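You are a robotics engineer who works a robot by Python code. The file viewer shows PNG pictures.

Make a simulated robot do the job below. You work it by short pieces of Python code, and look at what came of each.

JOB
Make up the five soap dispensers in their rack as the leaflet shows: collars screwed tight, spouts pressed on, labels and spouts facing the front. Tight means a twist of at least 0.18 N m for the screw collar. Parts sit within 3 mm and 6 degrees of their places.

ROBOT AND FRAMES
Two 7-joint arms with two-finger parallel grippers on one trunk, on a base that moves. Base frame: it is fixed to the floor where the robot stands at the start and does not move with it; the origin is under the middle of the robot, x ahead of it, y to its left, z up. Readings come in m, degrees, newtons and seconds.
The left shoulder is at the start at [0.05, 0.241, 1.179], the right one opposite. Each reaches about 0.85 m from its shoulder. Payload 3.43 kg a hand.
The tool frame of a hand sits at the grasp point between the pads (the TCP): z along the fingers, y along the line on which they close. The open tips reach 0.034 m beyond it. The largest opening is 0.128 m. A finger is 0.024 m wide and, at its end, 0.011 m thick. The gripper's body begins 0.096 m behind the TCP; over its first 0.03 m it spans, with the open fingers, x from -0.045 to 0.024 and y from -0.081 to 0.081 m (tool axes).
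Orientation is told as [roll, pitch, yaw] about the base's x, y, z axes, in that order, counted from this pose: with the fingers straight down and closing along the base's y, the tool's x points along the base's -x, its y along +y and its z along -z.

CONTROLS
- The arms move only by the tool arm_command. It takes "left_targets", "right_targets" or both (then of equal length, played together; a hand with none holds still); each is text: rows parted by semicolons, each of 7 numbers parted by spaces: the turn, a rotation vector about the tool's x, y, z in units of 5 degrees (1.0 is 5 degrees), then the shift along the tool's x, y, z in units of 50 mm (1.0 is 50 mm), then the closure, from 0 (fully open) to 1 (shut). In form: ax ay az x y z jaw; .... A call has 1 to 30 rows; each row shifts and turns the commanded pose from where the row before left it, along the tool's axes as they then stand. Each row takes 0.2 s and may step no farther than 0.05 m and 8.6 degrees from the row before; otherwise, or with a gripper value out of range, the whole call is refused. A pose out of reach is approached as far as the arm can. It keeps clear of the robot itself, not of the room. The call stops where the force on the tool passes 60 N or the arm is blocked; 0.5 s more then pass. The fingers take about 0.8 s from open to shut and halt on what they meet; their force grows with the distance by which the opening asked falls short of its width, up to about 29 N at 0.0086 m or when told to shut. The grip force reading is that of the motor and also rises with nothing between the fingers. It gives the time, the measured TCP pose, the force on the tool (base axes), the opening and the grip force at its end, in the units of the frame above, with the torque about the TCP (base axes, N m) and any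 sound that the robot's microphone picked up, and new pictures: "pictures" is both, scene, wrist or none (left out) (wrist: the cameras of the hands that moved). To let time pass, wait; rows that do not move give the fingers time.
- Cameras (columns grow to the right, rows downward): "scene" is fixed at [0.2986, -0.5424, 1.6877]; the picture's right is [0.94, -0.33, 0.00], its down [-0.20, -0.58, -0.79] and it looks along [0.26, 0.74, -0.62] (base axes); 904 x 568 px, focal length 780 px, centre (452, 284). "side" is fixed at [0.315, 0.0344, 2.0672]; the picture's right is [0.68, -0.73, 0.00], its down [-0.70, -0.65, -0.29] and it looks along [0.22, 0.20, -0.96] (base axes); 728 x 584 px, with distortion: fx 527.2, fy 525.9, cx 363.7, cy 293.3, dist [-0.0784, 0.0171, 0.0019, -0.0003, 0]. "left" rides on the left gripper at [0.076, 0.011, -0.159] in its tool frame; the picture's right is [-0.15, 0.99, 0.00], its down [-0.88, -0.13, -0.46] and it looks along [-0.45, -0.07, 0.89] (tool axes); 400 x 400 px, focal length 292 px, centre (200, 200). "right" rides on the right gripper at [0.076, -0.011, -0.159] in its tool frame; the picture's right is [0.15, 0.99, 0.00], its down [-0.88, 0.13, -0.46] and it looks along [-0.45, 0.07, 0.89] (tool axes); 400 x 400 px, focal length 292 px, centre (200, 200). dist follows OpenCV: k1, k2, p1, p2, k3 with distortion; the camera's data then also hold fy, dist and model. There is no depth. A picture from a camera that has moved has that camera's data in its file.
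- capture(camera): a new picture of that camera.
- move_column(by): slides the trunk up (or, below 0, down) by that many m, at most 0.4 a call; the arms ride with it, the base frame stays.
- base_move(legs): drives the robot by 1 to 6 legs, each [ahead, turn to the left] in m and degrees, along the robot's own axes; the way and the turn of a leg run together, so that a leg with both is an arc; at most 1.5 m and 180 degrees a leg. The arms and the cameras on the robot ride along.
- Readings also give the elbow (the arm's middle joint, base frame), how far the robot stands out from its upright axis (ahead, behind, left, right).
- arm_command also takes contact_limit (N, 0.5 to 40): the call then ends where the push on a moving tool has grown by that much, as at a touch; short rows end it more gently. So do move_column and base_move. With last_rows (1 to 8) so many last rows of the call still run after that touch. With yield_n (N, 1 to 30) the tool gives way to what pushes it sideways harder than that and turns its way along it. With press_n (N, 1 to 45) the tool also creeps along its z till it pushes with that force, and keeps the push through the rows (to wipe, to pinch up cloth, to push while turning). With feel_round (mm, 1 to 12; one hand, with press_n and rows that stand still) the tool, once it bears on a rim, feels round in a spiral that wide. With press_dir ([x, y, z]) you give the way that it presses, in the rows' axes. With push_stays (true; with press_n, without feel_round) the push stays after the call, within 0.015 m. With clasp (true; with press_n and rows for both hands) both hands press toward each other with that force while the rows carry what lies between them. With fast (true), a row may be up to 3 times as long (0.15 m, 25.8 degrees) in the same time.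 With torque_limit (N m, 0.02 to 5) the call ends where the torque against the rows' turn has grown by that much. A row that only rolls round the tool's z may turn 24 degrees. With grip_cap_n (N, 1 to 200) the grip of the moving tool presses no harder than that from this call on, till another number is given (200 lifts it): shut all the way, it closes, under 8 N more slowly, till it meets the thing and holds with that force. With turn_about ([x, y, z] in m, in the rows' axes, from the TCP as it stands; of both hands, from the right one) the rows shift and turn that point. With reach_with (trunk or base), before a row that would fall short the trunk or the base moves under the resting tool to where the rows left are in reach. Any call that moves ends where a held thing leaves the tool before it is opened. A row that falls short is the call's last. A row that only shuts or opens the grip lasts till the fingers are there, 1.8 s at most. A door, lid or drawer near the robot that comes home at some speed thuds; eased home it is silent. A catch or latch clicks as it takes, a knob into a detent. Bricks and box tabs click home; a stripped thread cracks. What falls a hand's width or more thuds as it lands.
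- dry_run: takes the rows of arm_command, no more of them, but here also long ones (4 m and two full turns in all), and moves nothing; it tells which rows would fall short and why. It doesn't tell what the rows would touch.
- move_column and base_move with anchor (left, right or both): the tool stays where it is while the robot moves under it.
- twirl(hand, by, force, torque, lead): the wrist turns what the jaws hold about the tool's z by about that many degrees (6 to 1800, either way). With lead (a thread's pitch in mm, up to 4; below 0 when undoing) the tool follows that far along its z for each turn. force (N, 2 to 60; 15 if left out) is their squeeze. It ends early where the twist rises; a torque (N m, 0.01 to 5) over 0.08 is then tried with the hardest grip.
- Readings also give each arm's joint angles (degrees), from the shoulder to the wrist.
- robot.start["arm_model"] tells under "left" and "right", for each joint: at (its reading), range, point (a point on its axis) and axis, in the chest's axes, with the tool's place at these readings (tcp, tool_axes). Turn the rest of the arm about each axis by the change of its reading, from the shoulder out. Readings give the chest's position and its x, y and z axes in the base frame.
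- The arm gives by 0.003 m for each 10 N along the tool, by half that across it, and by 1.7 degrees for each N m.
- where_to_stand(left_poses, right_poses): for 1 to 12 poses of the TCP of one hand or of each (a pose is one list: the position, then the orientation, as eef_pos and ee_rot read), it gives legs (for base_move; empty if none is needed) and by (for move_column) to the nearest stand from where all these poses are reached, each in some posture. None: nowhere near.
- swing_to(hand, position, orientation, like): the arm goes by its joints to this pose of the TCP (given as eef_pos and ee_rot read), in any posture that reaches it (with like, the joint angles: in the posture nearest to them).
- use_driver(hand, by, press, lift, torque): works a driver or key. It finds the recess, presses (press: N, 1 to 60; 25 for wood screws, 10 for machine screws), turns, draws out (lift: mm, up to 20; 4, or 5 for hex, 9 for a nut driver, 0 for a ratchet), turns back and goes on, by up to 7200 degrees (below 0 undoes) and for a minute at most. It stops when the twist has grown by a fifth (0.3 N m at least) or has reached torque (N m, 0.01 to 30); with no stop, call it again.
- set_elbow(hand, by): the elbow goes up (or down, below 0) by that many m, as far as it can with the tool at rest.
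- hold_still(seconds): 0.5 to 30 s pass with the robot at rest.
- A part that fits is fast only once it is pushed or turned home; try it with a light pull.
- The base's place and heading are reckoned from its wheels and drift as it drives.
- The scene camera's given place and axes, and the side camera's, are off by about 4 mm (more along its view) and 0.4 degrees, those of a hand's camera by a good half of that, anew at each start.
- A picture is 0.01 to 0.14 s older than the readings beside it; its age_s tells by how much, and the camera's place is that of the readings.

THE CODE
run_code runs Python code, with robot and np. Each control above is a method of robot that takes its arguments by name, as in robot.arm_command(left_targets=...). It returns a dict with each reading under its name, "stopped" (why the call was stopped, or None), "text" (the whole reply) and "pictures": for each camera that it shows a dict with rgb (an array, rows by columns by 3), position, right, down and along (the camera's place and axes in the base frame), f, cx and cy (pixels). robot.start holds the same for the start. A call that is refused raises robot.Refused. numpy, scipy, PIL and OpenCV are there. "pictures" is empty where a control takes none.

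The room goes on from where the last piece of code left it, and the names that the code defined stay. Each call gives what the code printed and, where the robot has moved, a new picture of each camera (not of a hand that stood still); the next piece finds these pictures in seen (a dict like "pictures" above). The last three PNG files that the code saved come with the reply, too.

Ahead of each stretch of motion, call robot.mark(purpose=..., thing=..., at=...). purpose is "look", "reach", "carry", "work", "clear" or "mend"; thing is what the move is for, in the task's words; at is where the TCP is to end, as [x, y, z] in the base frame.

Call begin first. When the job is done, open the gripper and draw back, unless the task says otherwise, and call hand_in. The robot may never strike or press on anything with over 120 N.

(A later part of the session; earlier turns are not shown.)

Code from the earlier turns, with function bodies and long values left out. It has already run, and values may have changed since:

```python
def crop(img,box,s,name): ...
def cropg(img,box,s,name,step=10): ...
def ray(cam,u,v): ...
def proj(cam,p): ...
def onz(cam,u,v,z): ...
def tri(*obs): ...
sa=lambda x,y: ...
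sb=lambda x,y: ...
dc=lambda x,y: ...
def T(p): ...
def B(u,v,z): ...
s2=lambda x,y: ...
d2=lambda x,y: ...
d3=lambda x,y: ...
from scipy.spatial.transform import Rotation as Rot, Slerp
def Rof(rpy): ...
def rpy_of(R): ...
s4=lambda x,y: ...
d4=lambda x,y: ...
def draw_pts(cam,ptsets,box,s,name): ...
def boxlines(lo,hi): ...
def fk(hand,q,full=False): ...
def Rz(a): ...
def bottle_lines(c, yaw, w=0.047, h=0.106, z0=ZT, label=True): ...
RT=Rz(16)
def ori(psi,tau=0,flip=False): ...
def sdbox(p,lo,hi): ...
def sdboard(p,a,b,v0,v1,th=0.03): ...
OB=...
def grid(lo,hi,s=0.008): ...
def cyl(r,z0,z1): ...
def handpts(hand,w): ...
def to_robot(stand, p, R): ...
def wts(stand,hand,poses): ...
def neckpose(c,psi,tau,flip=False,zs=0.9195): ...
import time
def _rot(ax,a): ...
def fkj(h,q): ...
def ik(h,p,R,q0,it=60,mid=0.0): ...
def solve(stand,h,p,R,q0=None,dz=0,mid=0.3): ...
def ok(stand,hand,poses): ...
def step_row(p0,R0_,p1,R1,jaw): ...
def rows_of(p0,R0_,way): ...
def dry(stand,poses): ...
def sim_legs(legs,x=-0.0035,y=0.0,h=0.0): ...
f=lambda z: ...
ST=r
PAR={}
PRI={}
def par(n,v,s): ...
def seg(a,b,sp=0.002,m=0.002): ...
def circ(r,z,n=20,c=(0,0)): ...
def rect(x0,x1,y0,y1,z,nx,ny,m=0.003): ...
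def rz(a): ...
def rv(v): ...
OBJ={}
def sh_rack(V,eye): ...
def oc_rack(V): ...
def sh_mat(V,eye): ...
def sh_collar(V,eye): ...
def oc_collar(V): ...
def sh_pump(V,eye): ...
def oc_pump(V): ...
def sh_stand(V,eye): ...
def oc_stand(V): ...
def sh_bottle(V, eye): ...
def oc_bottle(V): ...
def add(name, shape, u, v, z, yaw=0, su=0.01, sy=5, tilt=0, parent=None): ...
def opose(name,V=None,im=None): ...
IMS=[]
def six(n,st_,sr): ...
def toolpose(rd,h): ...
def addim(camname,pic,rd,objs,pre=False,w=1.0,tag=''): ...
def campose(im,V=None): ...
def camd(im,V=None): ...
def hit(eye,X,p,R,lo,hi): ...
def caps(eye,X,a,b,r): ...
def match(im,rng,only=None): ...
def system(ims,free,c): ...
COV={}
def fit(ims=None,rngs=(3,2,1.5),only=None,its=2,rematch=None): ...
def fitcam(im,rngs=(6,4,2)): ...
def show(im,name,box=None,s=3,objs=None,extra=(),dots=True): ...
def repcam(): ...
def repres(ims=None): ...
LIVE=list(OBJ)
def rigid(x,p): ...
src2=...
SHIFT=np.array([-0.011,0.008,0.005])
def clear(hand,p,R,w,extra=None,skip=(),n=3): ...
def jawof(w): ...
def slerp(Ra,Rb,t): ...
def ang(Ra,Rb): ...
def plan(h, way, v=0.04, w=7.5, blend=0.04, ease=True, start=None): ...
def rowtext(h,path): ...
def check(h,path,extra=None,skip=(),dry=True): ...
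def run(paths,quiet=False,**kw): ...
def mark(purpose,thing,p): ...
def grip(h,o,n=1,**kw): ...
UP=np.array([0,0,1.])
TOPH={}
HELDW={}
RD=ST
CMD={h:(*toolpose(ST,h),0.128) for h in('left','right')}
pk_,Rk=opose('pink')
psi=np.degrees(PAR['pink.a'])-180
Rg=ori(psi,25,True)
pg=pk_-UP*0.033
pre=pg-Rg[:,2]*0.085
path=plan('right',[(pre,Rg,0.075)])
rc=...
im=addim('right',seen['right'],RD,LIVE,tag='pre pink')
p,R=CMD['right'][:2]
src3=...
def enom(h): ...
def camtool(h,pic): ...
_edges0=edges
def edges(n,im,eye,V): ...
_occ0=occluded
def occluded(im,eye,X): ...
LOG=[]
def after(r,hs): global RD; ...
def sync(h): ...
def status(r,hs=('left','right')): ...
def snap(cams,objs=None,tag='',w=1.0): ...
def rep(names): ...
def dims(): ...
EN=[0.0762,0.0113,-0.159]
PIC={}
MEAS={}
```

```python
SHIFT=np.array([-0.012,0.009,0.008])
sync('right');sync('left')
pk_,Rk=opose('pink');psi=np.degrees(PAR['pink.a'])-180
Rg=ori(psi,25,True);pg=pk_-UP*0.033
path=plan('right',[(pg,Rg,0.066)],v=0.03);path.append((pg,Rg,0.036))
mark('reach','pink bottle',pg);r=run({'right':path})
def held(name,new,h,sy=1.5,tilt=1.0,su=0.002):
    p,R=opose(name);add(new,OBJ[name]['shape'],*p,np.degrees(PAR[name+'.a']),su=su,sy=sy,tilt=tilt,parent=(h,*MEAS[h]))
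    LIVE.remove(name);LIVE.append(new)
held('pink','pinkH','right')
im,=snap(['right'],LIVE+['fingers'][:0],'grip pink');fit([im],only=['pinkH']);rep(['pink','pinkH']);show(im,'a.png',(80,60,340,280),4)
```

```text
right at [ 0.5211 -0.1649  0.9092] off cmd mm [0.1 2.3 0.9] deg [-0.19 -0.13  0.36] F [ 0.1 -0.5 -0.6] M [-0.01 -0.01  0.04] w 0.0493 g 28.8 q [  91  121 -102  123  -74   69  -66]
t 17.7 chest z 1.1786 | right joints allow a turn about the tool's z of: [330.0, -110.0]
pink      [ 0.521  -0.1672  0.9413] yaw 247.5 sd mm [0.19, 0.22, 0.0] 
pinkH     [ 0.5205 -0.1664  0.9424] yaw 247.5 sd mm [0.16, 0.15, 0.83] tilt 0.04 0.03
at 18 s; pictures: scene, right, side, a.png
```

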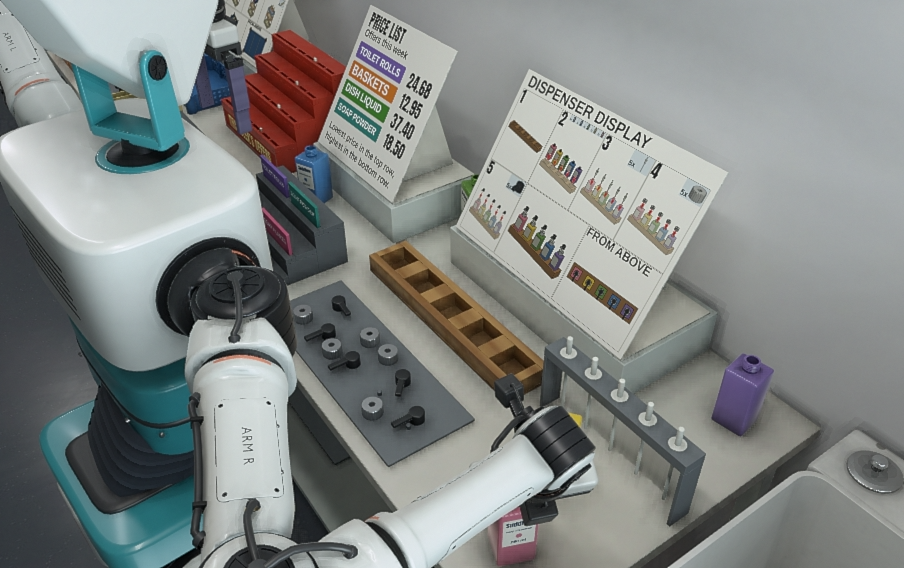

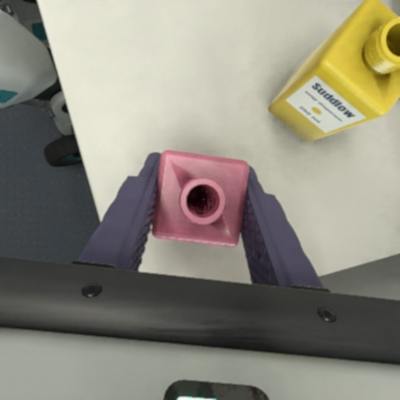

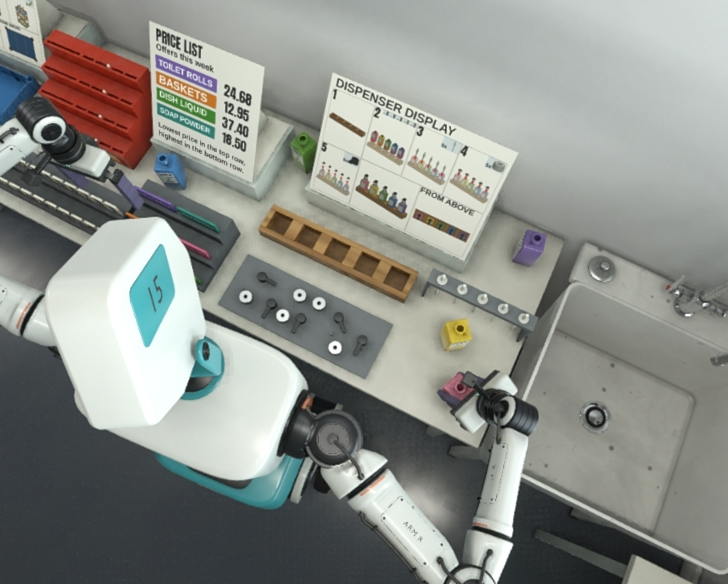

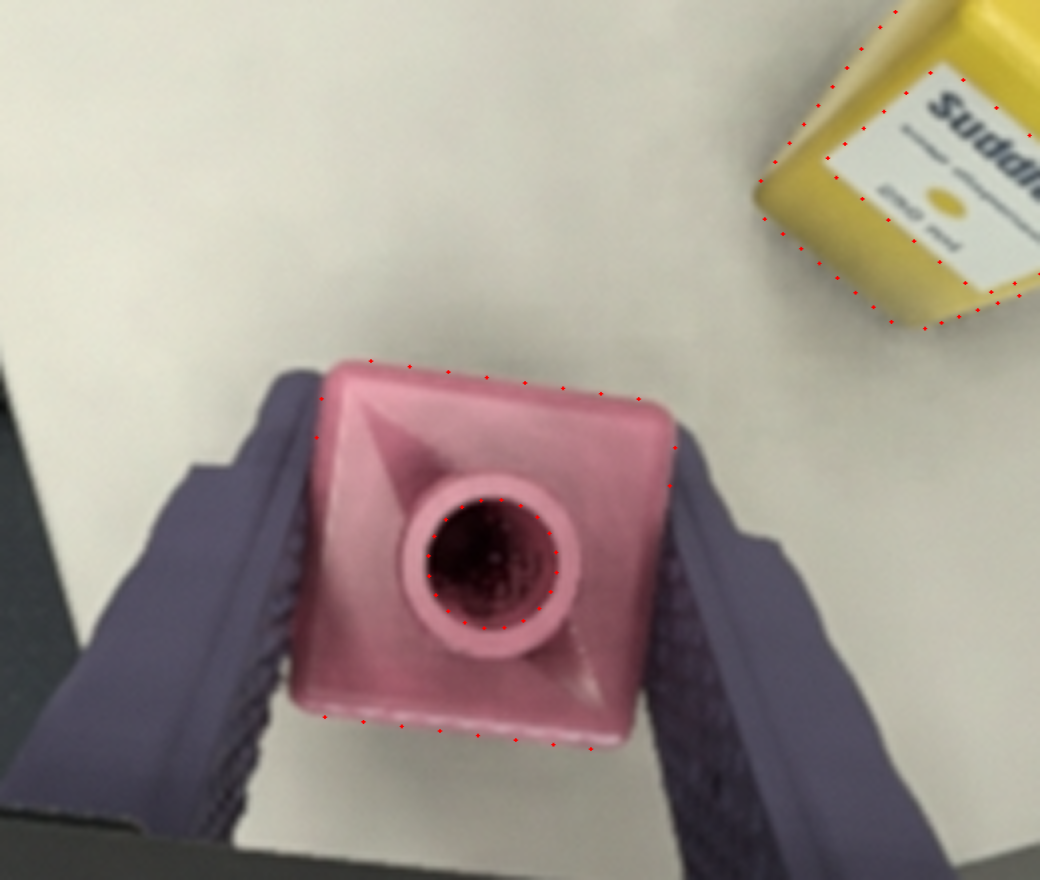

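```python
def pocket(i):
    p,R=opose('rack');return p+R@[0,(2-i)*PAR['pitch'],0]
def inhand(name):
    h,p0,R0_=OBJ[name]['parent'];p,R=opose(name);return R0_.T@(p-p0),R0_.T@R
def tool_for(name,p,R):
    t,Q=inhand(name);Rt=R@Q.T;return np.array(p)-Rt@t,Rt
def now(name):
    h=OBJ[name]['parent'][0];t,Q=inhand(name);p,R=MEAS[h];return p+R@t,R@Q
def heldpts(name):
    t,Q=inhand(name);s=OBJ[name]['shape']
    g_={'bottle':grid((-.0246,-.0246,-.121),(.0246,.0246,-.016)),'pump':cyl(0.004,-0.11,0),'collar':cyl(0.016,-0.02,0),'spout':cyl(0.012,-0.02,0)}[s]
    return g_@Q.T+t
def front(): return rz(np.pi+PAR['rack.a'])
HELDW['right']=0.049
p0,R0h=CMD['right'][:2]
tp,tR=tool_for('pinkH',pocket(0)+UP*(PAR['bH']+0.012),front())
way=[(p0+UP*0.05,R0h,None),(np.array([0.59,0.04,0.99]),slerp(R0h,tR,0.3),None),(tp+UP*0.025,tR,None),(tp,tR,None)]
path=plan('right',way,blend=[0.03,0.08,0.025])
if check('right',path,heldpts('pinkH')):
    mark('carry','pink bottle',tp-UP*0.043);r=run({'right':path})
    ims=snap(['right','scene','side'],tag='pink over')
    print(now('pinkH')[0],pocket(0));show(ims[0],'a.png',(0,0,400,290),3)
```

```text
right 19 rows; nearest: [(0.0143, 'rack', 18), (0.0174, 'table', 0), (0.0262, 'yellow', 3), (0.0617, 'pplinth', 18)]
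right hand would fall short: row 8, 9 (row 8: joint 4 at its end (1 is at the shoulder); short by 0.04 m and 4.0 degrees; another posture of the arm reaches the last pose; with reach_with the robot looks for a place from which the rows are in reach)
at 18 s; pictures: scene, side
```

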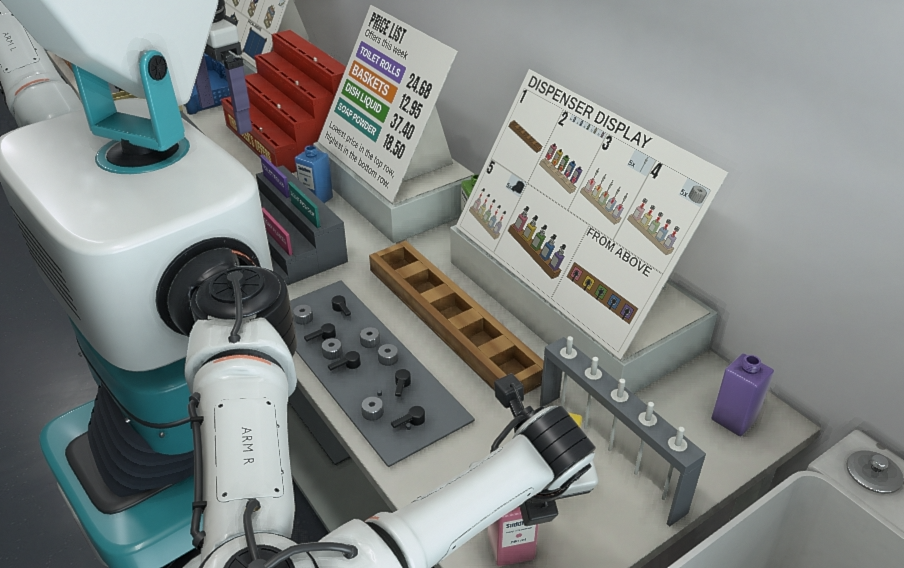

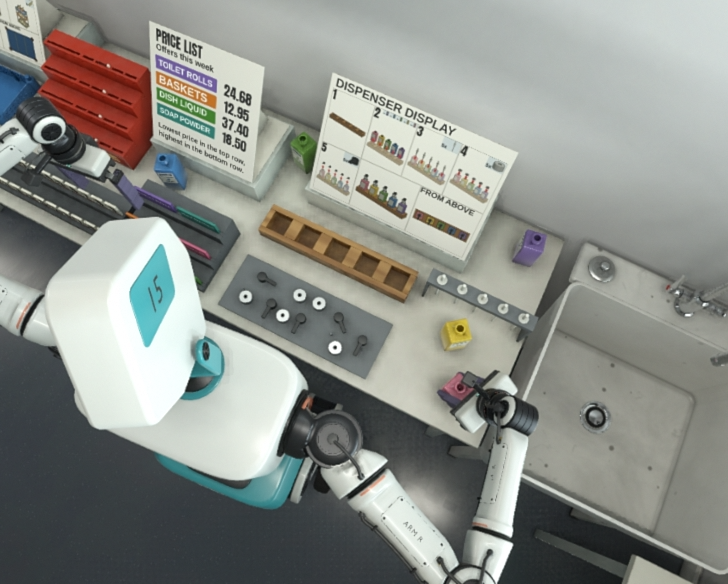

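```python
way=[(p0+UP*0.05,R0h,None),(np.array([0.565,-0.04,0.99]),R0h,None),(np.array([0.66,0.12,0.99]),slerp(R0h,tR,0.15),None),(tp+UP*0.025,tR,None),(tp,tR,None)]
path=plan('right',way,blend=[0.03,0.06,0.08,0.025])
if check('right',path,heldpts('pinkH')):
    mark('carry','pink bottle',tp-UP*0.043);r=run({'right':path})
    ims=snap(['right','scene','side'],tag='pink over')
    print(now('pinkH')[0],pocket(0));show(ims[0],'a.png',(0,0,400,290),3)
```

```text
right 19 rows; nearest: [(0.0143, 'rack', 18), (0.018, 'table', 0), (0.0298, 'yellow', 3), (0.0617, 'pplinth', 18)]
every row is in reach
right at [0.708  0.3999 0.9543] off cmd mm [-0.9  2.9 -0.9] deg [-0.02  0.03  0.18] F [-0.3  0.8 -1.1] M [ 0.   -0.03  0.03] w 0.0493 g 29.0 q [  92   -8  -94   79 -112   88   93]
t 22.1 chest z 1.1764 | right joints allow a turn about the tool's z of: [100.0, -260.0]
[0.7064 0.3999 0.9875] [0.7073 0.397  0.8555]
at 22 s; pictures: scene, right, side, a.png
```

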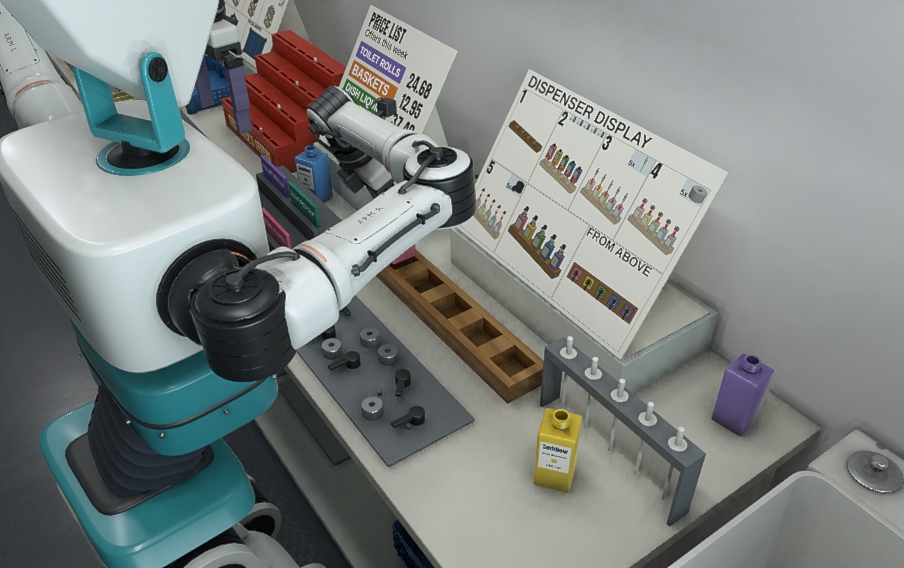

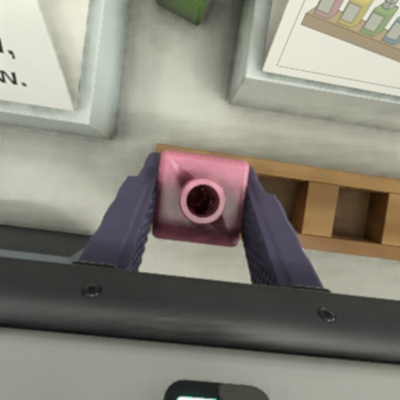

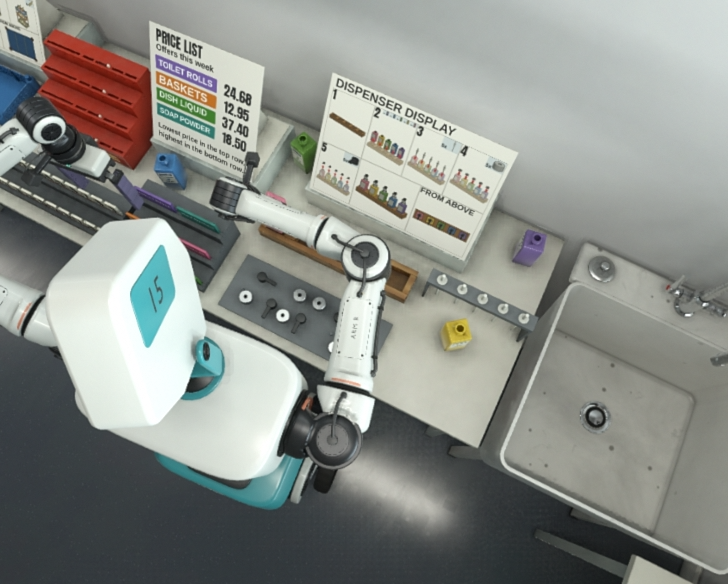

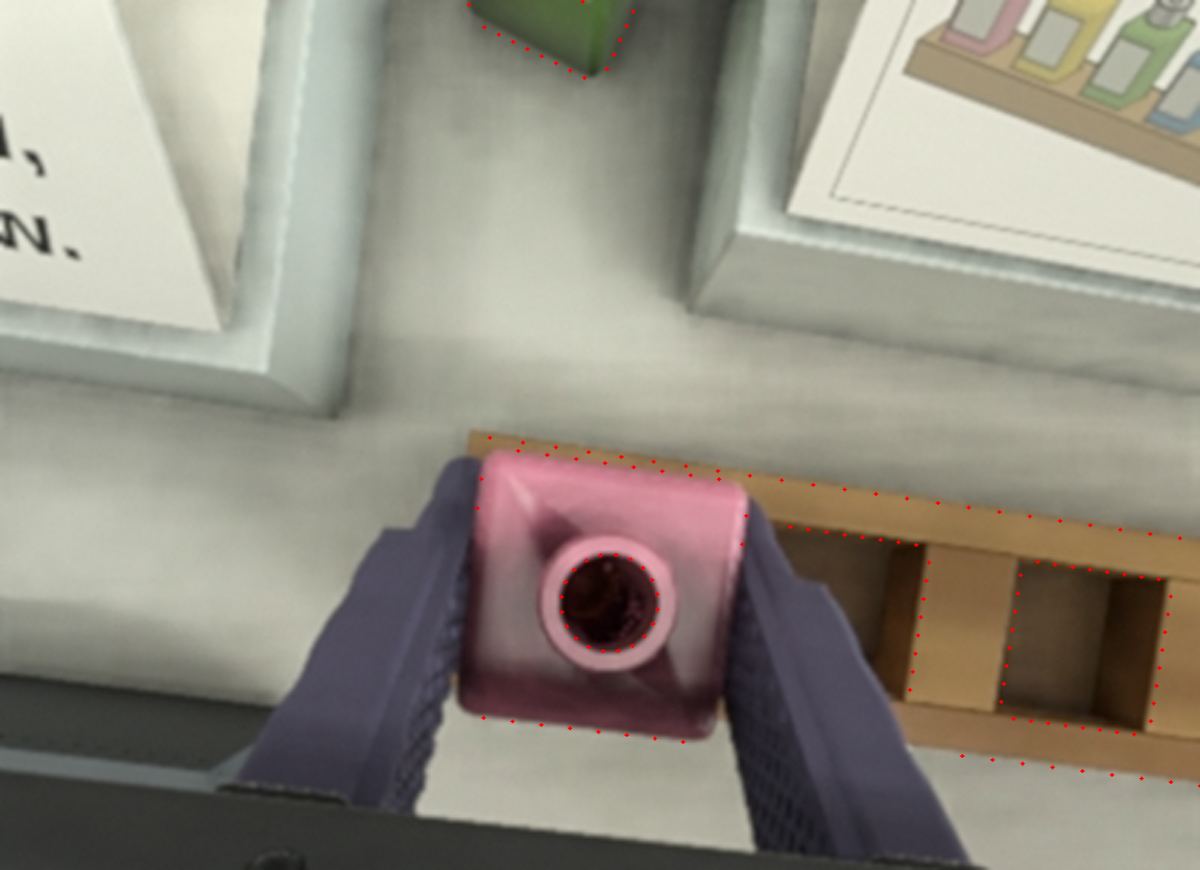

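```python
def loosen(im,s=0.001,a=0.12):
    for k in im['ps'][6:9]:PRI[k]=(0,s)
    for k in im['ps'][9:12]:PRI[k]=(0,np.radians(a))
def vistool(im):
    # tool pose implied by the picture
    x=np.array([PAR[k] for k in im['ps'][6:12]]);p=im['p']+im['C']@x[:3];C=im['C']@rv(x[3:]);e,E=enom(im['cam']);R=C@E.T;return p-R@e,R
def edges(n,im,eye,V):
    if n!='fingers':return _edges0(n,im,eye,V)
    p,R=livetool(im,im['cam'],V);w=im['open'][im['cam']]/2+V['fy'];z=V['fz'];a=V['fx'];E=[]
    for s in(1,-1):
        E+=[seg((-a,s*w,z),(a,s*w,z),10,0.004),seg((a,s*w,z),(a,s*(w+0.006),z),4,0.001),seg((-a,s*w,z),(-a,s*w,z-0.035),10,0.006)]
    X=np.vstack([e[0] for e in E])@R.T+p;return X,np.vstack([e[1] for e in E])@R.T,np.zeros(len(X))
def livetool(im,h,V):
    # the tool rides with the picture's own pose correction
    j=im if im['cam']==h else im.get('mate',{}).get(h)
    if j is None:return im['tool'][h]
    x=np.array([V[k] for k in j['ps'][6:12]]);p=j['p']+j['C']@x[:3];C=j['C']@rv(x[3:]);e,E=enom(h);R=C@E.T;return p-R@e,R
def opose(name,V=None,im=None):
    V=V or PAR;o=OBJ[name]
    p=np.array([V[name+'.u'],V[name+'.v'],sum(V[k] for k in o['z'])]);R=rz(V[name+'.a'])
    if o['tilt']:R=rv([V[name+'.rx'],V[name+'.ry'],0])@R
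    if o['parent'] and im is not None:
        h,p0,R0_=o['parent'];p1,R1=livetool(im,h,V);M=R1@R0_.T;p=p1+M@(p-p0);R=M@R
    return p,R
def system(ims,free,c):
    ix={k:i for i,k in enumerate(free)};n=len(free);A=np.zeros((n,n));b=np.zeros(n)
    for im in ims:
        cam=camd(im);eye=cam['position'];cams={}
        for k in im['ps']:
            if k in ix: V=dict(PAR);V[k]+=1e-5;cams[k]=camd(im,V)
        for o,m in im.get('m',{}).items():
            if o not in im['objs']:continue
            ks=[k for k in OBJ[o]['ps'] if k in ix];cs=dict(cams)
            h=im['cam'] if o=='fingers' else (OBJ[o]['parent'] or [None])[0]
            if h==im['cam']:
                for k in im['ps'][6:12]:cs.pop(k,None)
            elif h and h in im.get('mate',{}):ks+=[k for k in im['mate'][h]['ps'][6:12] if k in ix]
            if not ks and not cs:continue
            X=edges(o,im,eye,PAR)[0][m['idx']];f=lambda cm,Y:((np.atleast_2d(proj(cm,Y))-m['t'])*m['N']).sum(1)
            r=f(cam,X);m['r']=r;J=[(f(cm,X)-r)/1e-5 for cm in cs.values()]
            for k in ks:
                V=dict(PAR);V[k]+=1e-5;J.append((f(cam,edges(o,im,eye,V)[0][m['idx']])-r)/1e-5)
            J=np.array(J);ii=[ix[k] for k in list(cs)+ks];w=(m['w']*im['w']/0.7)**2/(1+(r/c)**2)
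            A[np.ix_(ii,ii)]+=(J*w)@J.T;b[ii]+=(J*w)@r
    for k,i in ix.items():
        mu,s=PRI[k];A[i,i]+=1/s**2;b[i]+=(PAR[k]-mu)/s**2
    return A,b
for m in IMS:
    if m['cam'] in('left','right'):loosen(m)
for m in IMS[-2:]:m['mate']={'right':IMS[-3]}
t=time.time();fit(rngs=(3,2,1.5));print(time.time()-t);rep(['rack','mat','pink','yellow','pinkH']);repcam();repres();dims()
for m in IMS:
    if m['cam']=='right':print(m['tag'],'vis',vistool(m)[0],'cam',m['tool']['right'][0],[round(1e3*float(COV[k]),2) for k in m['ps'][6:9]])
print(CMD['right'][0],toolpose(RD,'right')[0]);print([(h,(a*1e3).round(1),b.round(2)) for h,a,b in LOG])
show(IMS[-3],'a.png',(100,100,400,290),4)
```

```text
10.867378234863281
rack      [0.7081 0.2335 0.8549] yaw 0.1 sd mm [0.66, 0.61, 1.05] 
mat       [0.5331 0.2332 0.8224] yaw 0.1 sd mm [0.63, 0.62, 1.08] 
pink      [ 0.5217 -0.1671  0.9408] yaw 247.6 sd mm [0.63, 0.65, 0.0] 
yellow    [ 0.6382 -0.1142  0.9408] yaw 217.9 sd mm [0.61, 0.61, 0.0] 
pinkH     [ 0.5204 -0.1664  0.9421] yaw 247.8 sd mm [0.19, 0.25, 0.97] tilt 0.42 -0.08
scene [ 1.45 -1.07  0.58] [ 0.056 -0.173  0.282] sd [2.25 1.35 2.03]
side [-2.72  0.31 -4.26] [-0.041  0.221  0.259] sd [2.04 2.17 1.75]
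left [0.33 0.59 0.01] [ 0.017 -0.006 -0.03 ] sd [0.53 0.59 0.8 ]
right [ 0.64 -1.44  1.1 ] [-0.019 -0.13   0.228] sd [0.36 0.4  0.83]
drift -0.009046520908085097 0.008781296285376772 0.48992354397518484
0 scene start 976 med|r| 0.09 
1 side start 1124 med|r| 0.12 
2 scene drive 468 med|r| 0.11 
3 side drive 756 med|r| 0.13 
4 left start 321 med|r| 0.09 [-0.0001  0.0002 -0.0003]
5 right drive 476 med|r| 0.13 [ 0.0007 -0.0001  0.0004]
6 left drive 119 med|r| 0.12 [ 0.0002 -0.     -0.0001]
7 right pre pink 199 med|r| 0.17 [ 0.0005 -0.0001  0.0008]
8 right grip pink 115 med|r| 0.19 [ 0.0004  0.0004 -0.0004]
9 right pink over 128 med|r| 0.18 [ 0.0003  0.0008 -0.    ]
10 scene pink over 775 med|r| 0.09 
11 side pink over 671 med|r| 0.14 
{'pitch': 0.0821, 'pk': 0.0514, 'rW': 0.0797, 'rL': 0.4098, 'mW': 0.1513, 'mL': 0.412, 'cR': 0.0154, 'cr': 0.0043, 'dR': 0.0116, 'sR': 0.0037, 'sH': 0.0269, 'tW': 0.0359, 'tL': 0.2603, 'bW': 0.0491, 'nH': 0.0165, 'bH': 0.1209, 'nr': 0.008, 'lW': 0.0405, 'lT': 0.0283, 'lB': 0.0793, 'zt': 0.812, 'zc': 0.8431, 'zp': 0.9412, 'zb': 0.9408, 'fx': 0.0116, 'fy': 0.0008, 'fz': 0.0339}
drive vis [ 0.68   -0.0519  1.0969] cam [ 0.6799 -0.0526  1.0972] [0.65, 0.67, 0.58]
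pre pink vis [ 0.5085 -0.2015  0.9813] cam [ 0.5078 -0.2016  0.9821] [0.68, 0.69, 0.63]
grip pink vis [ 0.5213 -0.1654  0.9097] cam [ 0.5211 -0.1649  0.9092] [0.67, 0.68, 0.65]
pink over vis [0.7071 0.3993 0.9544] cam [0.708  0.3999 0.9543] [0.76, 0.77, 0.78]
[0.7089 0.3969 0.9551] [0.7082 0.3986 0.9535]
[('left', array([ 0.4, -0.2, -1.6]), array([ 0.05, -0.01, -0.01])), ('right', array([-0.8,  3.2,  1.2]), array([ 0.21, -0.02, -0.  ])), ('right', array([-1.3,  2.8, -0.3]), array([ 0.19,  0.02, -0.15])), ('right', array([-0.1,  1.2,  0.8]), array([ 0.03,  0.08, -0.1 ]))]
at 22 s; pictures: a.png
```

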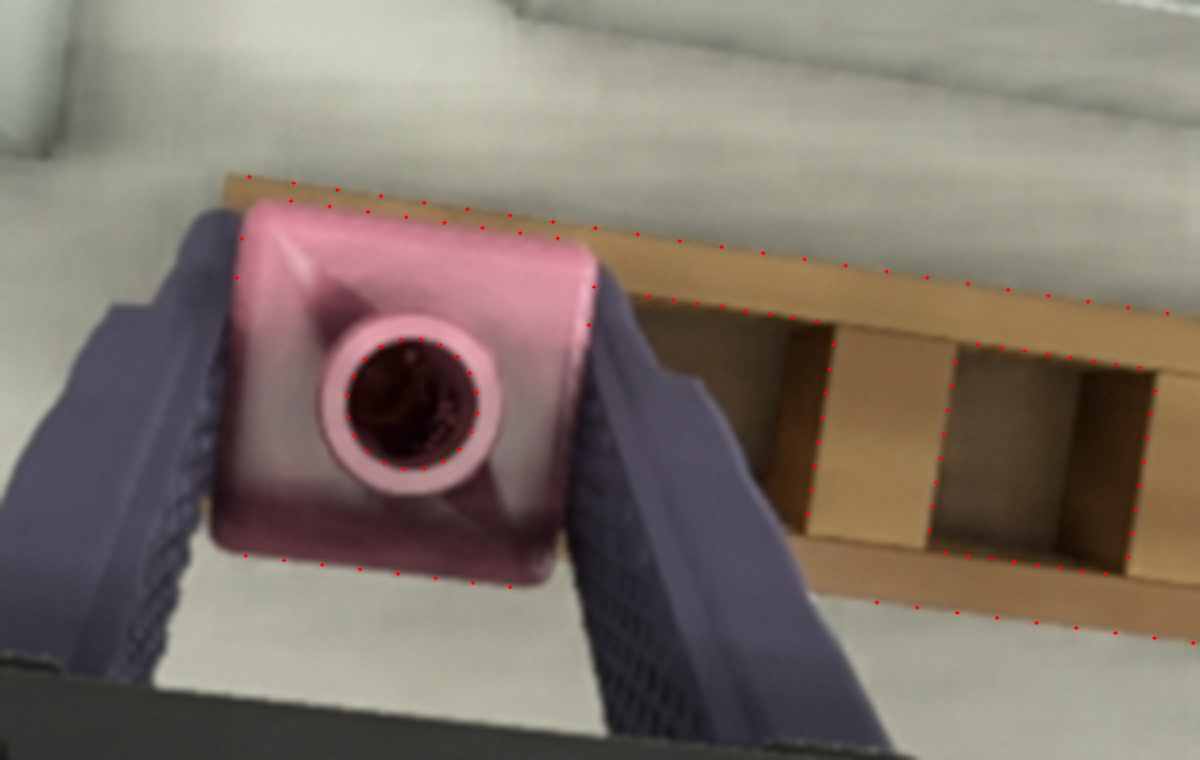

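```python
def tiltof(R): return np.degrees([R[0,2],R[1,2]]).round(2)
def corrected(h,im,name,pt,target,Rwant=None):
    # commanded pose that brings the held thing's point pt to target (and its axes to Rwant)
    p,R=opose(name,None,im);q=p+R@pt;M=np.eye(3) if Rwant is None else Rwant@R.T
    tp_,_=livetool(im,h,PAR);newt=np.array(target)+M@(tp_-q)
    print(name,'error mm',((q-target)*1e3).round(2),'lean',tiltof(R),'yaw err %.2f'%-np.degrees(Rot.from_matrix(M).as_rotvec()[2]))
    return CMD[h][0]+(newt-tp_),M@CMD[h][1]
PRI['pinkH.rx']=(0,np.radians(0.2));PRI['pinkH.ry']=(0,np.radians(0.2));fit(IMS[-4:],only=['pinkH'],rngs=(1.5,))
im=IMS[-3];BOT=np.array([0,0,-PAR['bH']])
p1_,R1_=corrected('right',im,'pinkH',BOT,pocket(0)+UP*0.004,front())
path=[(p1_,R1_,CMD['right'][2])]+[(p1_-UP*d,R1_,CMD['right'][2]) for d in(0.004,0.008,0.013,0.018,0.023,0.028,0.032,0.036,0.039,0.042)]
mark('carry','pink bottle',p1_-UP*0.035);r=run({'right':path},contact_limit=5)
print(now('pinkH')[0])
```

```text
pinkH error mm [-2.18  1.57  7.45] lean [0.03 0.1 ] yaw err 0.45
right at [0.7097 0.397  0.9158] off cmd mm [0. 0. 0.] deg [0. 0. 0.] F [-0.5  0.5  0.6] M [-0.01  0.01 -0.02] w 0.0493 g 28.6 q [  88   -8  -97   78 -115   85   94]
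t 24.7 chest z 1.1764 | right joints allow a turn about the tool's z of: [100.0, -270.0] | stopped in row 10 (right hand): the force on the tool changed by as much as was asked; the commanded pose now lies on the row's line, as far along as the tool got
[0.7082 0.3971 0.9486]
at 25 s; pictures: scene, right, side
```

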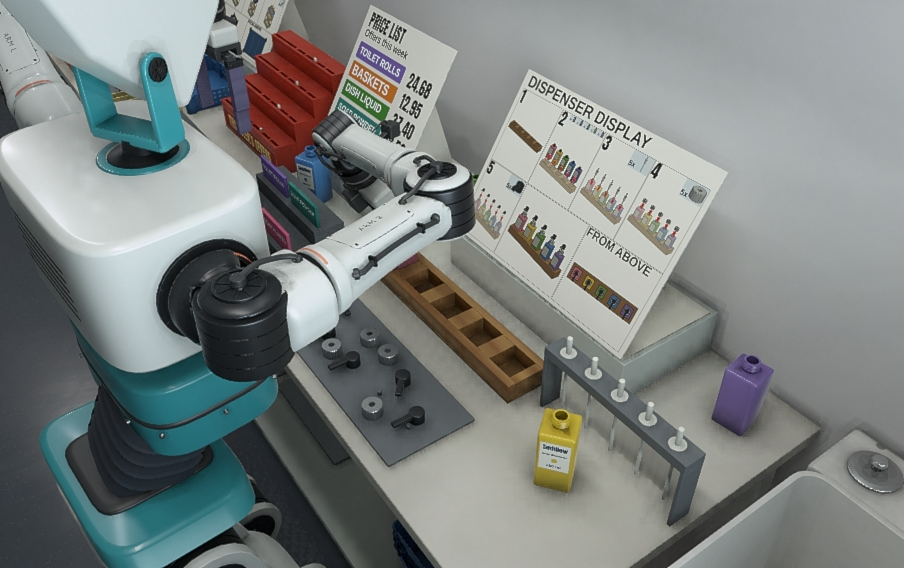

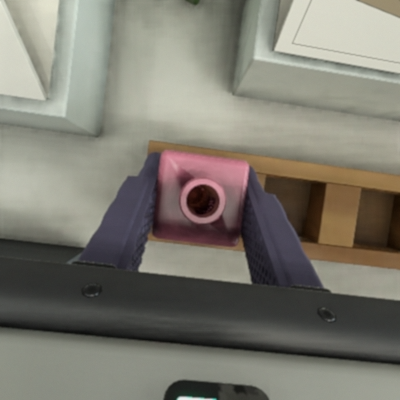

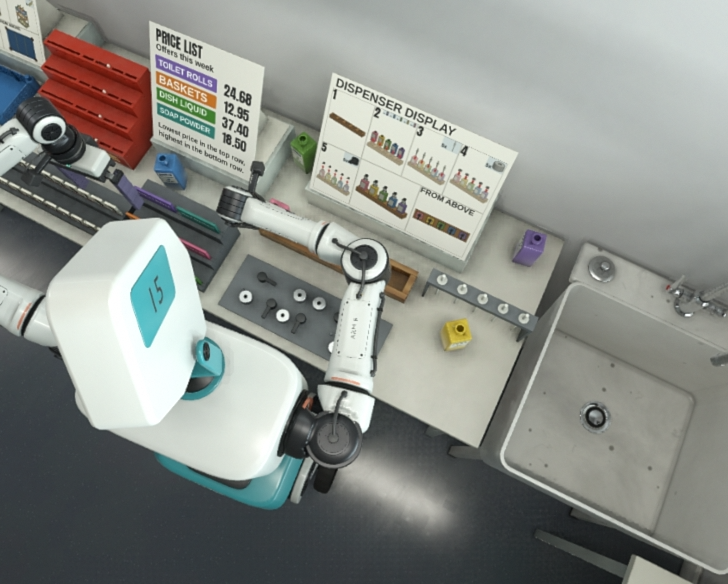

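```python
src4=r'''
def run(paths,quiet=False,**kw):
    n=max(len(p) for p in paths.values());paths={h:p+[p[-1]]*(n-len(p)) for h,p in paths.items()}
    m=-(-n//30);sz=-(-n//m)
    for i in range(0,n,sz):
        c0=dict(CMD)
        r=robot.arm_command(**{h+'_targets':rowtext(h,p[i:i+sz]) for h,p in paths.items()},**kw)
        for h,p in paths.items():CMD[h]=p[i:i+sz][-1]
        after(r,list(paths))
        if r['stopped']:
            if "on the row's line" in r['text']:
                for h,p in paths.items():
                    W=[c0[h]]+p[i:i+sz];q=0.5*(MEAS[h][0]+toolpose(r,h)[0]);best=None
                    for a,b in zip(W,W[1:]):
                        d=b[0]-a[0];t=float(np.clip((q-a[0])@d/(d@d+1e-12),0,1));x=a[0]+t*d;e=np.linalg.norm(x-q)
                        if best is None or e<best[0]:best=(e,x,slerp(a[1],b[1],t),b[2])
                    if best[0]<0.005 and ang(best[2],MEAS[h][1])<1.5:CMD[h]=best[1:]
            break
    if not quiet:status(r,list(paths))
    return r
def halfsync(h,im=None,k=0.5):
    p,R=livetool(im,h,PAR) if im is not None else MEAS[h]
    CMD[h]=(CMD[h][0]+k*(p-CMD[h][0]),slerp(CMD[h][1],R,k),CMD[h][2])
_snap0=snap
def snap(cams,objs=None,tag='',w=1.0):
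    out=_snap0(cams,objs,tag,w);mate={m['cam']:m for m in out if m['cam'] in('left','right')}
    for m in out:
        m['objs']=list(m['objs'])
        if m['cam'] in mate:loosen(m)
        else:m['mate']=mate
    return out
def fitlocal(ims,objs=(),rngs=(4,2.5,1.5)):
    # poses of these pictures and of the named things; all else fixed
    free=sorted({k for im in ims if im['cam'] in('left','right') for k in im['ps'][6:12]}|{k for o in objs for k in OBJ[o]['ps'] if k.startswith(o+'.')})
    for rng in rngs:
        for im in ims:match(im,rng)
        for it in range(2):
            A,b=system(ims,free,max(0.35,rng/4));d=np.linalg.solve(A,-b)
            for k,x in zip(free,d):PAR[k]+=x
    COV.update(zip(free,np.sqrt(np.diag(np.linalg.inv(A)))))
    for im in ims:print(im['cam'],{o:(len(m['r']),round(float(np.median(np.abs(m['r']))),2)) for o,m in im['m'].items() if 'r' in m},(np.array([PAR[k] for k in im['ps'][6:9]])*1e3).round(1) if im['cam'] in('left','right') else '')
def seated(old,new,i):
    LIVE.remove(old);c=pocket(i);add(new,'bottle',c[0],c[1],['zb','floor'],180+np.degrees(PAR['rack.a']),su=0.0015,sy=2);LIVE.append(new)
'''
open('v3.py','w').write(src4);exec(src4)
par('floor',0.007,0.002)
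h='right';mark('clear','pink bottle',CMD[h][0]-CMD[h][1][:,2]*0.08);grip(h,0.068,quiet=True);HELDW[h]=0;seated('pinkH','B1',0)
yb,_=opose('yellow');psi=np.degrees(PAR['yellow.a'])-180;Rg=ori(psi,25,True);pg=yb-UP*0.033;pre=pg-Rg[:,2]*0.085
p0,R0h=CMD[h][:2]
path=plan(h,[(p0+[-0.025,0,0.085],R0h,None),(np.array([0.675,0.10,1.02]),slerp(R0h,Rg,0.7),None),(pre+[0,0,0.025],Rg,0.072),(pre,Rg,0.072)],blend=[0.025,0.08,0.025])
if check(h,path):
    mark('reach','yellow bottle',pg);r=run({h:path})
    ims=snap(['right','scene','side'],LIVE+['fingers'][:0],tag='pre yellow');fitlocal(ims,['B1']);rep(['B1']);print(pocket(0),livetool(ims[0],h,PAR)[0])
    show(ims[0],'a.png',(0,0,400,290),3);show(ims[1],'b.png',(340,170,560,410),4)
```

```text
right 18 rows; nearest: [(0.0085, 'B1', 0), (0.0278, 'yellow', 17), (0.0321, 'stems', 12), (0.0436, 'rack', 0)]
every row is in reach
right at [ 0.6095 -0.1374  0.9856] off cmd mm [-0.4 -1.2  0.8] deg [-0.07 -0.33 -0.03] F [ 1.   0.9 -0.9] M [-0.03  0.01  0.01] w 0.0712 g 0.0 q [ 92 110 -87 127 -81  70 -16]
t 29.5 chest z 1.1749 | right joints allow a turn about the tool's z of: [190.0, -150.0]
right {'rack': (14, 0.25), 'mat': (29, 0.13), 'stand': (40, 0.06), 'p2': (30, 0.11), 'p3': (31, 0.09), 'p4': (30, 0.11), 'p5': (19, 0.02), 'yellow': (52, 0.2), 'purple': (10, 0.52)} [ 0.6 -0.3  1.6]
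scene {'B1': (70, 0.22)} 
side {'B1': (77, 0.25)} 
B1        [0.7079 0.3963 0.9478] yaw 179.7 sd mm [0.25, 0.38, 0.0] 
[0.7077 0.3976 0.8549] [ 0.6103 -0.1379  0.9841]
at 29 s; pictures: scene, right, side, a.png, b.png
```

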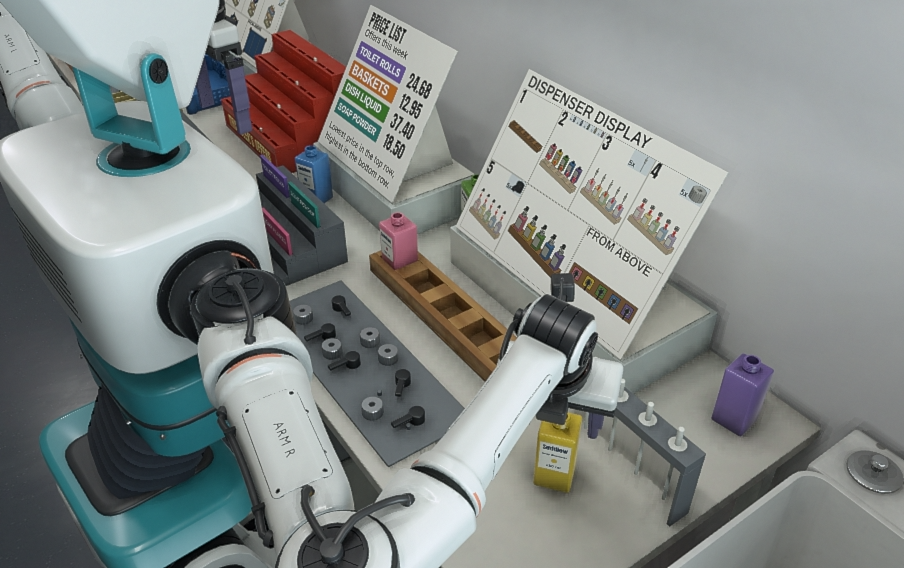

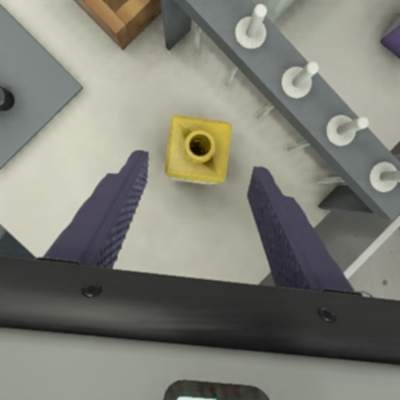

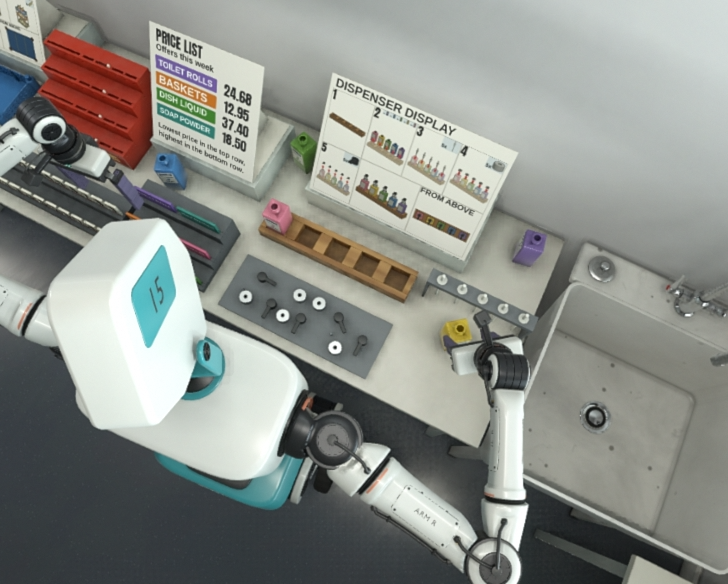

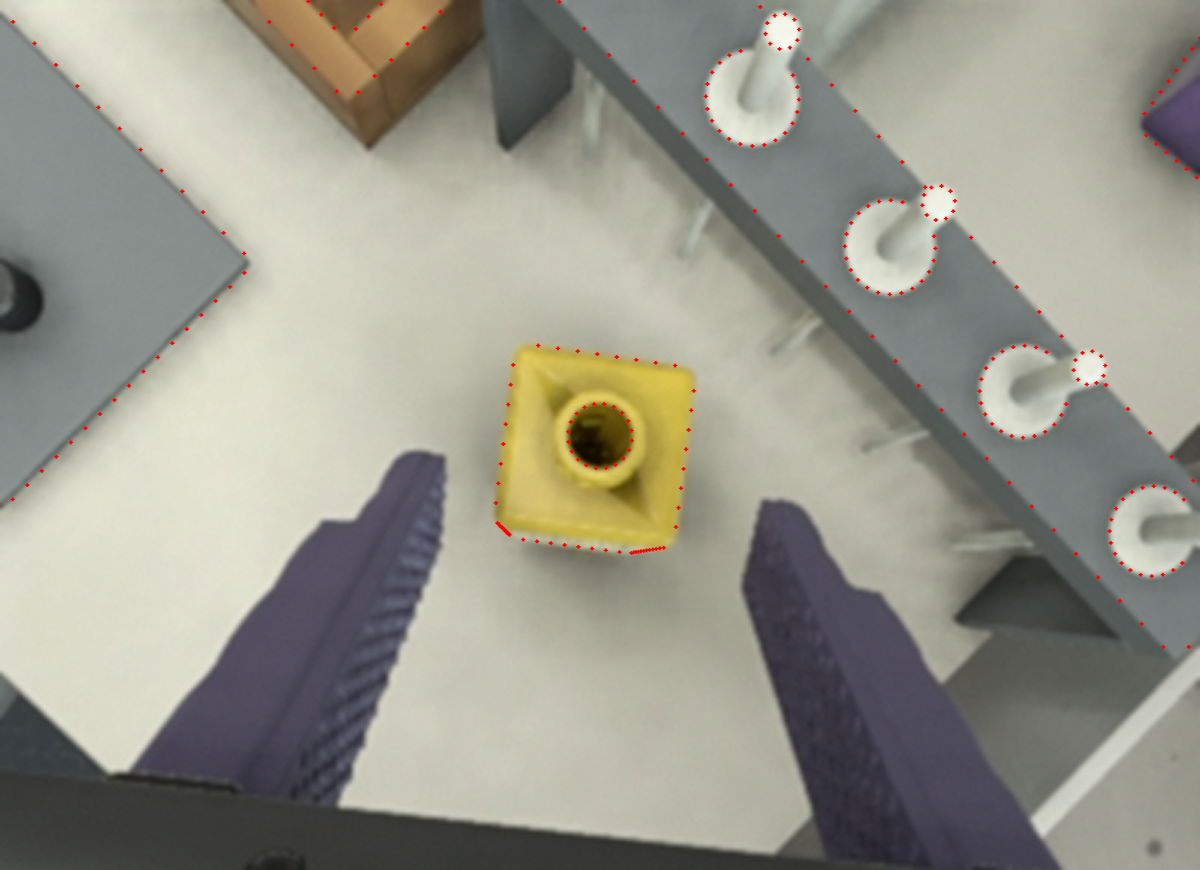

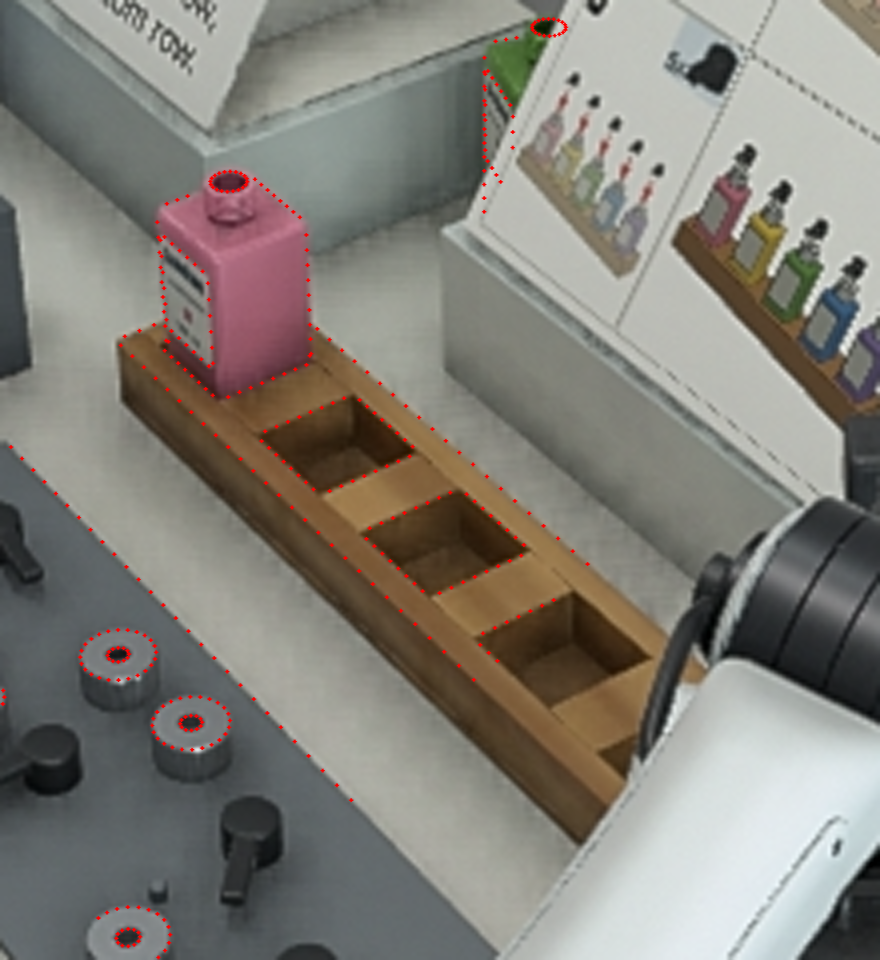

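```python
halfsync(h,ims[0])
path=plan(h,[(pg,Rg,0.064)],v=0.03);path.append((pg,Rg,0.036))
mark('reach','yellow bottle',pg);r=run({h:path})
held('yellow','yellowH',h,tilt=0.2);HELDW[h]=0.049
ims=snap([h],tag='grip yellow');fitlocal(ims,['yellowH']);rep(['yellow','yellowH'])
if 0.046<r[h+'_grip_width']<0.052:
    p0,R0h=CMD[h][:2]
    tp,tR=tool_for('yellowH',pocket(1)+UP*(PAR['bH']+0.010),front())
    way=[(p0+UP*0.06,R0h,None),(np.array([0.65,0.0,0.99]),R0h,None),(np.array([0.70,0.16,0.99]),slerp(R0h,tR,0.5),None),(tp+UP*0.025,tR,None),(tp,tR,None)]
    path=plan(h,way,blend=[0.03,0.06,0.08,0.025])
    if check(h,path,heldpts('yellowH')):
        mark('carry','yellow bottle',tp-UP*0.038);r=run({h:path})
        ims=snap([h,'scene','side'],tag='yellow over');fitlocal(ims,['yellowH','B1']);rep(['B1','yellowH'])
        p1_,R1_=corrected(h,ims[0],'yellowH',BOT,pocket(1)+UP*0.004,front());show(ims[0],'a.png',(0,0,400,290),3)
```

```text
right at [ 0.6373 -0.1116  0.9067] off cmd mm [-1.   2.6 -1.1] deg [0.23 0.17 0.  ] F [ 0.3 -0.2 -0.6] M [-0.   -0.01 -0.03] w 0.0492 g 29.1 q [ 84 101 -96 125 -92  55 -10]
t 31.6 chest z 1.1749 | right joints allow a turn about the tool's z of: [180.0, -160.0]
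right {'rack': (7, 0.32), 'mat': (14, 0.15), 'stand': (21, 0.07), 'p2': (18, 0.12), 'p3': (25, 0.14), 'yellowH': (34, 0.17)} [ 0.3 -0.1  0.6]
yellow    [ 0.6382 -0.1142  0.9408] yaw 217.9 sd mm [0.61, 0.61, 0.0] 
yellowH   [ 0.638  -0.1143  0.9415] yaw 218.3 sd mm [0.14, 0.15, 0.66] tilt 0.01 -0.03
right 15 rows; nearest: [(0.0118, 'rack', 14), (0.0179, 'B1', 14), (0.0179, 'stand', 4), (0.0187, 'table', 0)]
every row is in reach
right at [0.7091 0.3177 0.9501] off cmd mm [ 0.1 -0.4 -0.9] deg [0.16 0.03 0.14] F [-1.3  0.7  0.1] M [-0.01 -0.01 -0.02] w 0.0492 g 28.3 q [  92    8  -93   97 -114   89   96]
t 35.0 chest z 1.1736 | right joints allow a turn about the tool's z of: [100.0, -270.0]
right {'rack': (91, 0.18), 'green': (6, 0.26), 'B1': (50, 0.11), 'yellowH': (40, 0.15)} [-0.1  0.2  0.2]
scene {} 
side {} 
B1        [0.7086 0.3963 0.9478] yaw 180.2 sd mm [0.26, 0.38, 0.0] 
yellowH   [ 0.6365 -0.1124  0.9425] yaw 218.3 sd mm [0.11, 0.12, 0.57] tilt 0.04 -0.04
yellowH error mm [-0.18  2.33  5.89] lean [ 0.03 -0.17] yaw err 0.19
at 35 s; pictures: scene, right, side, a.png
```

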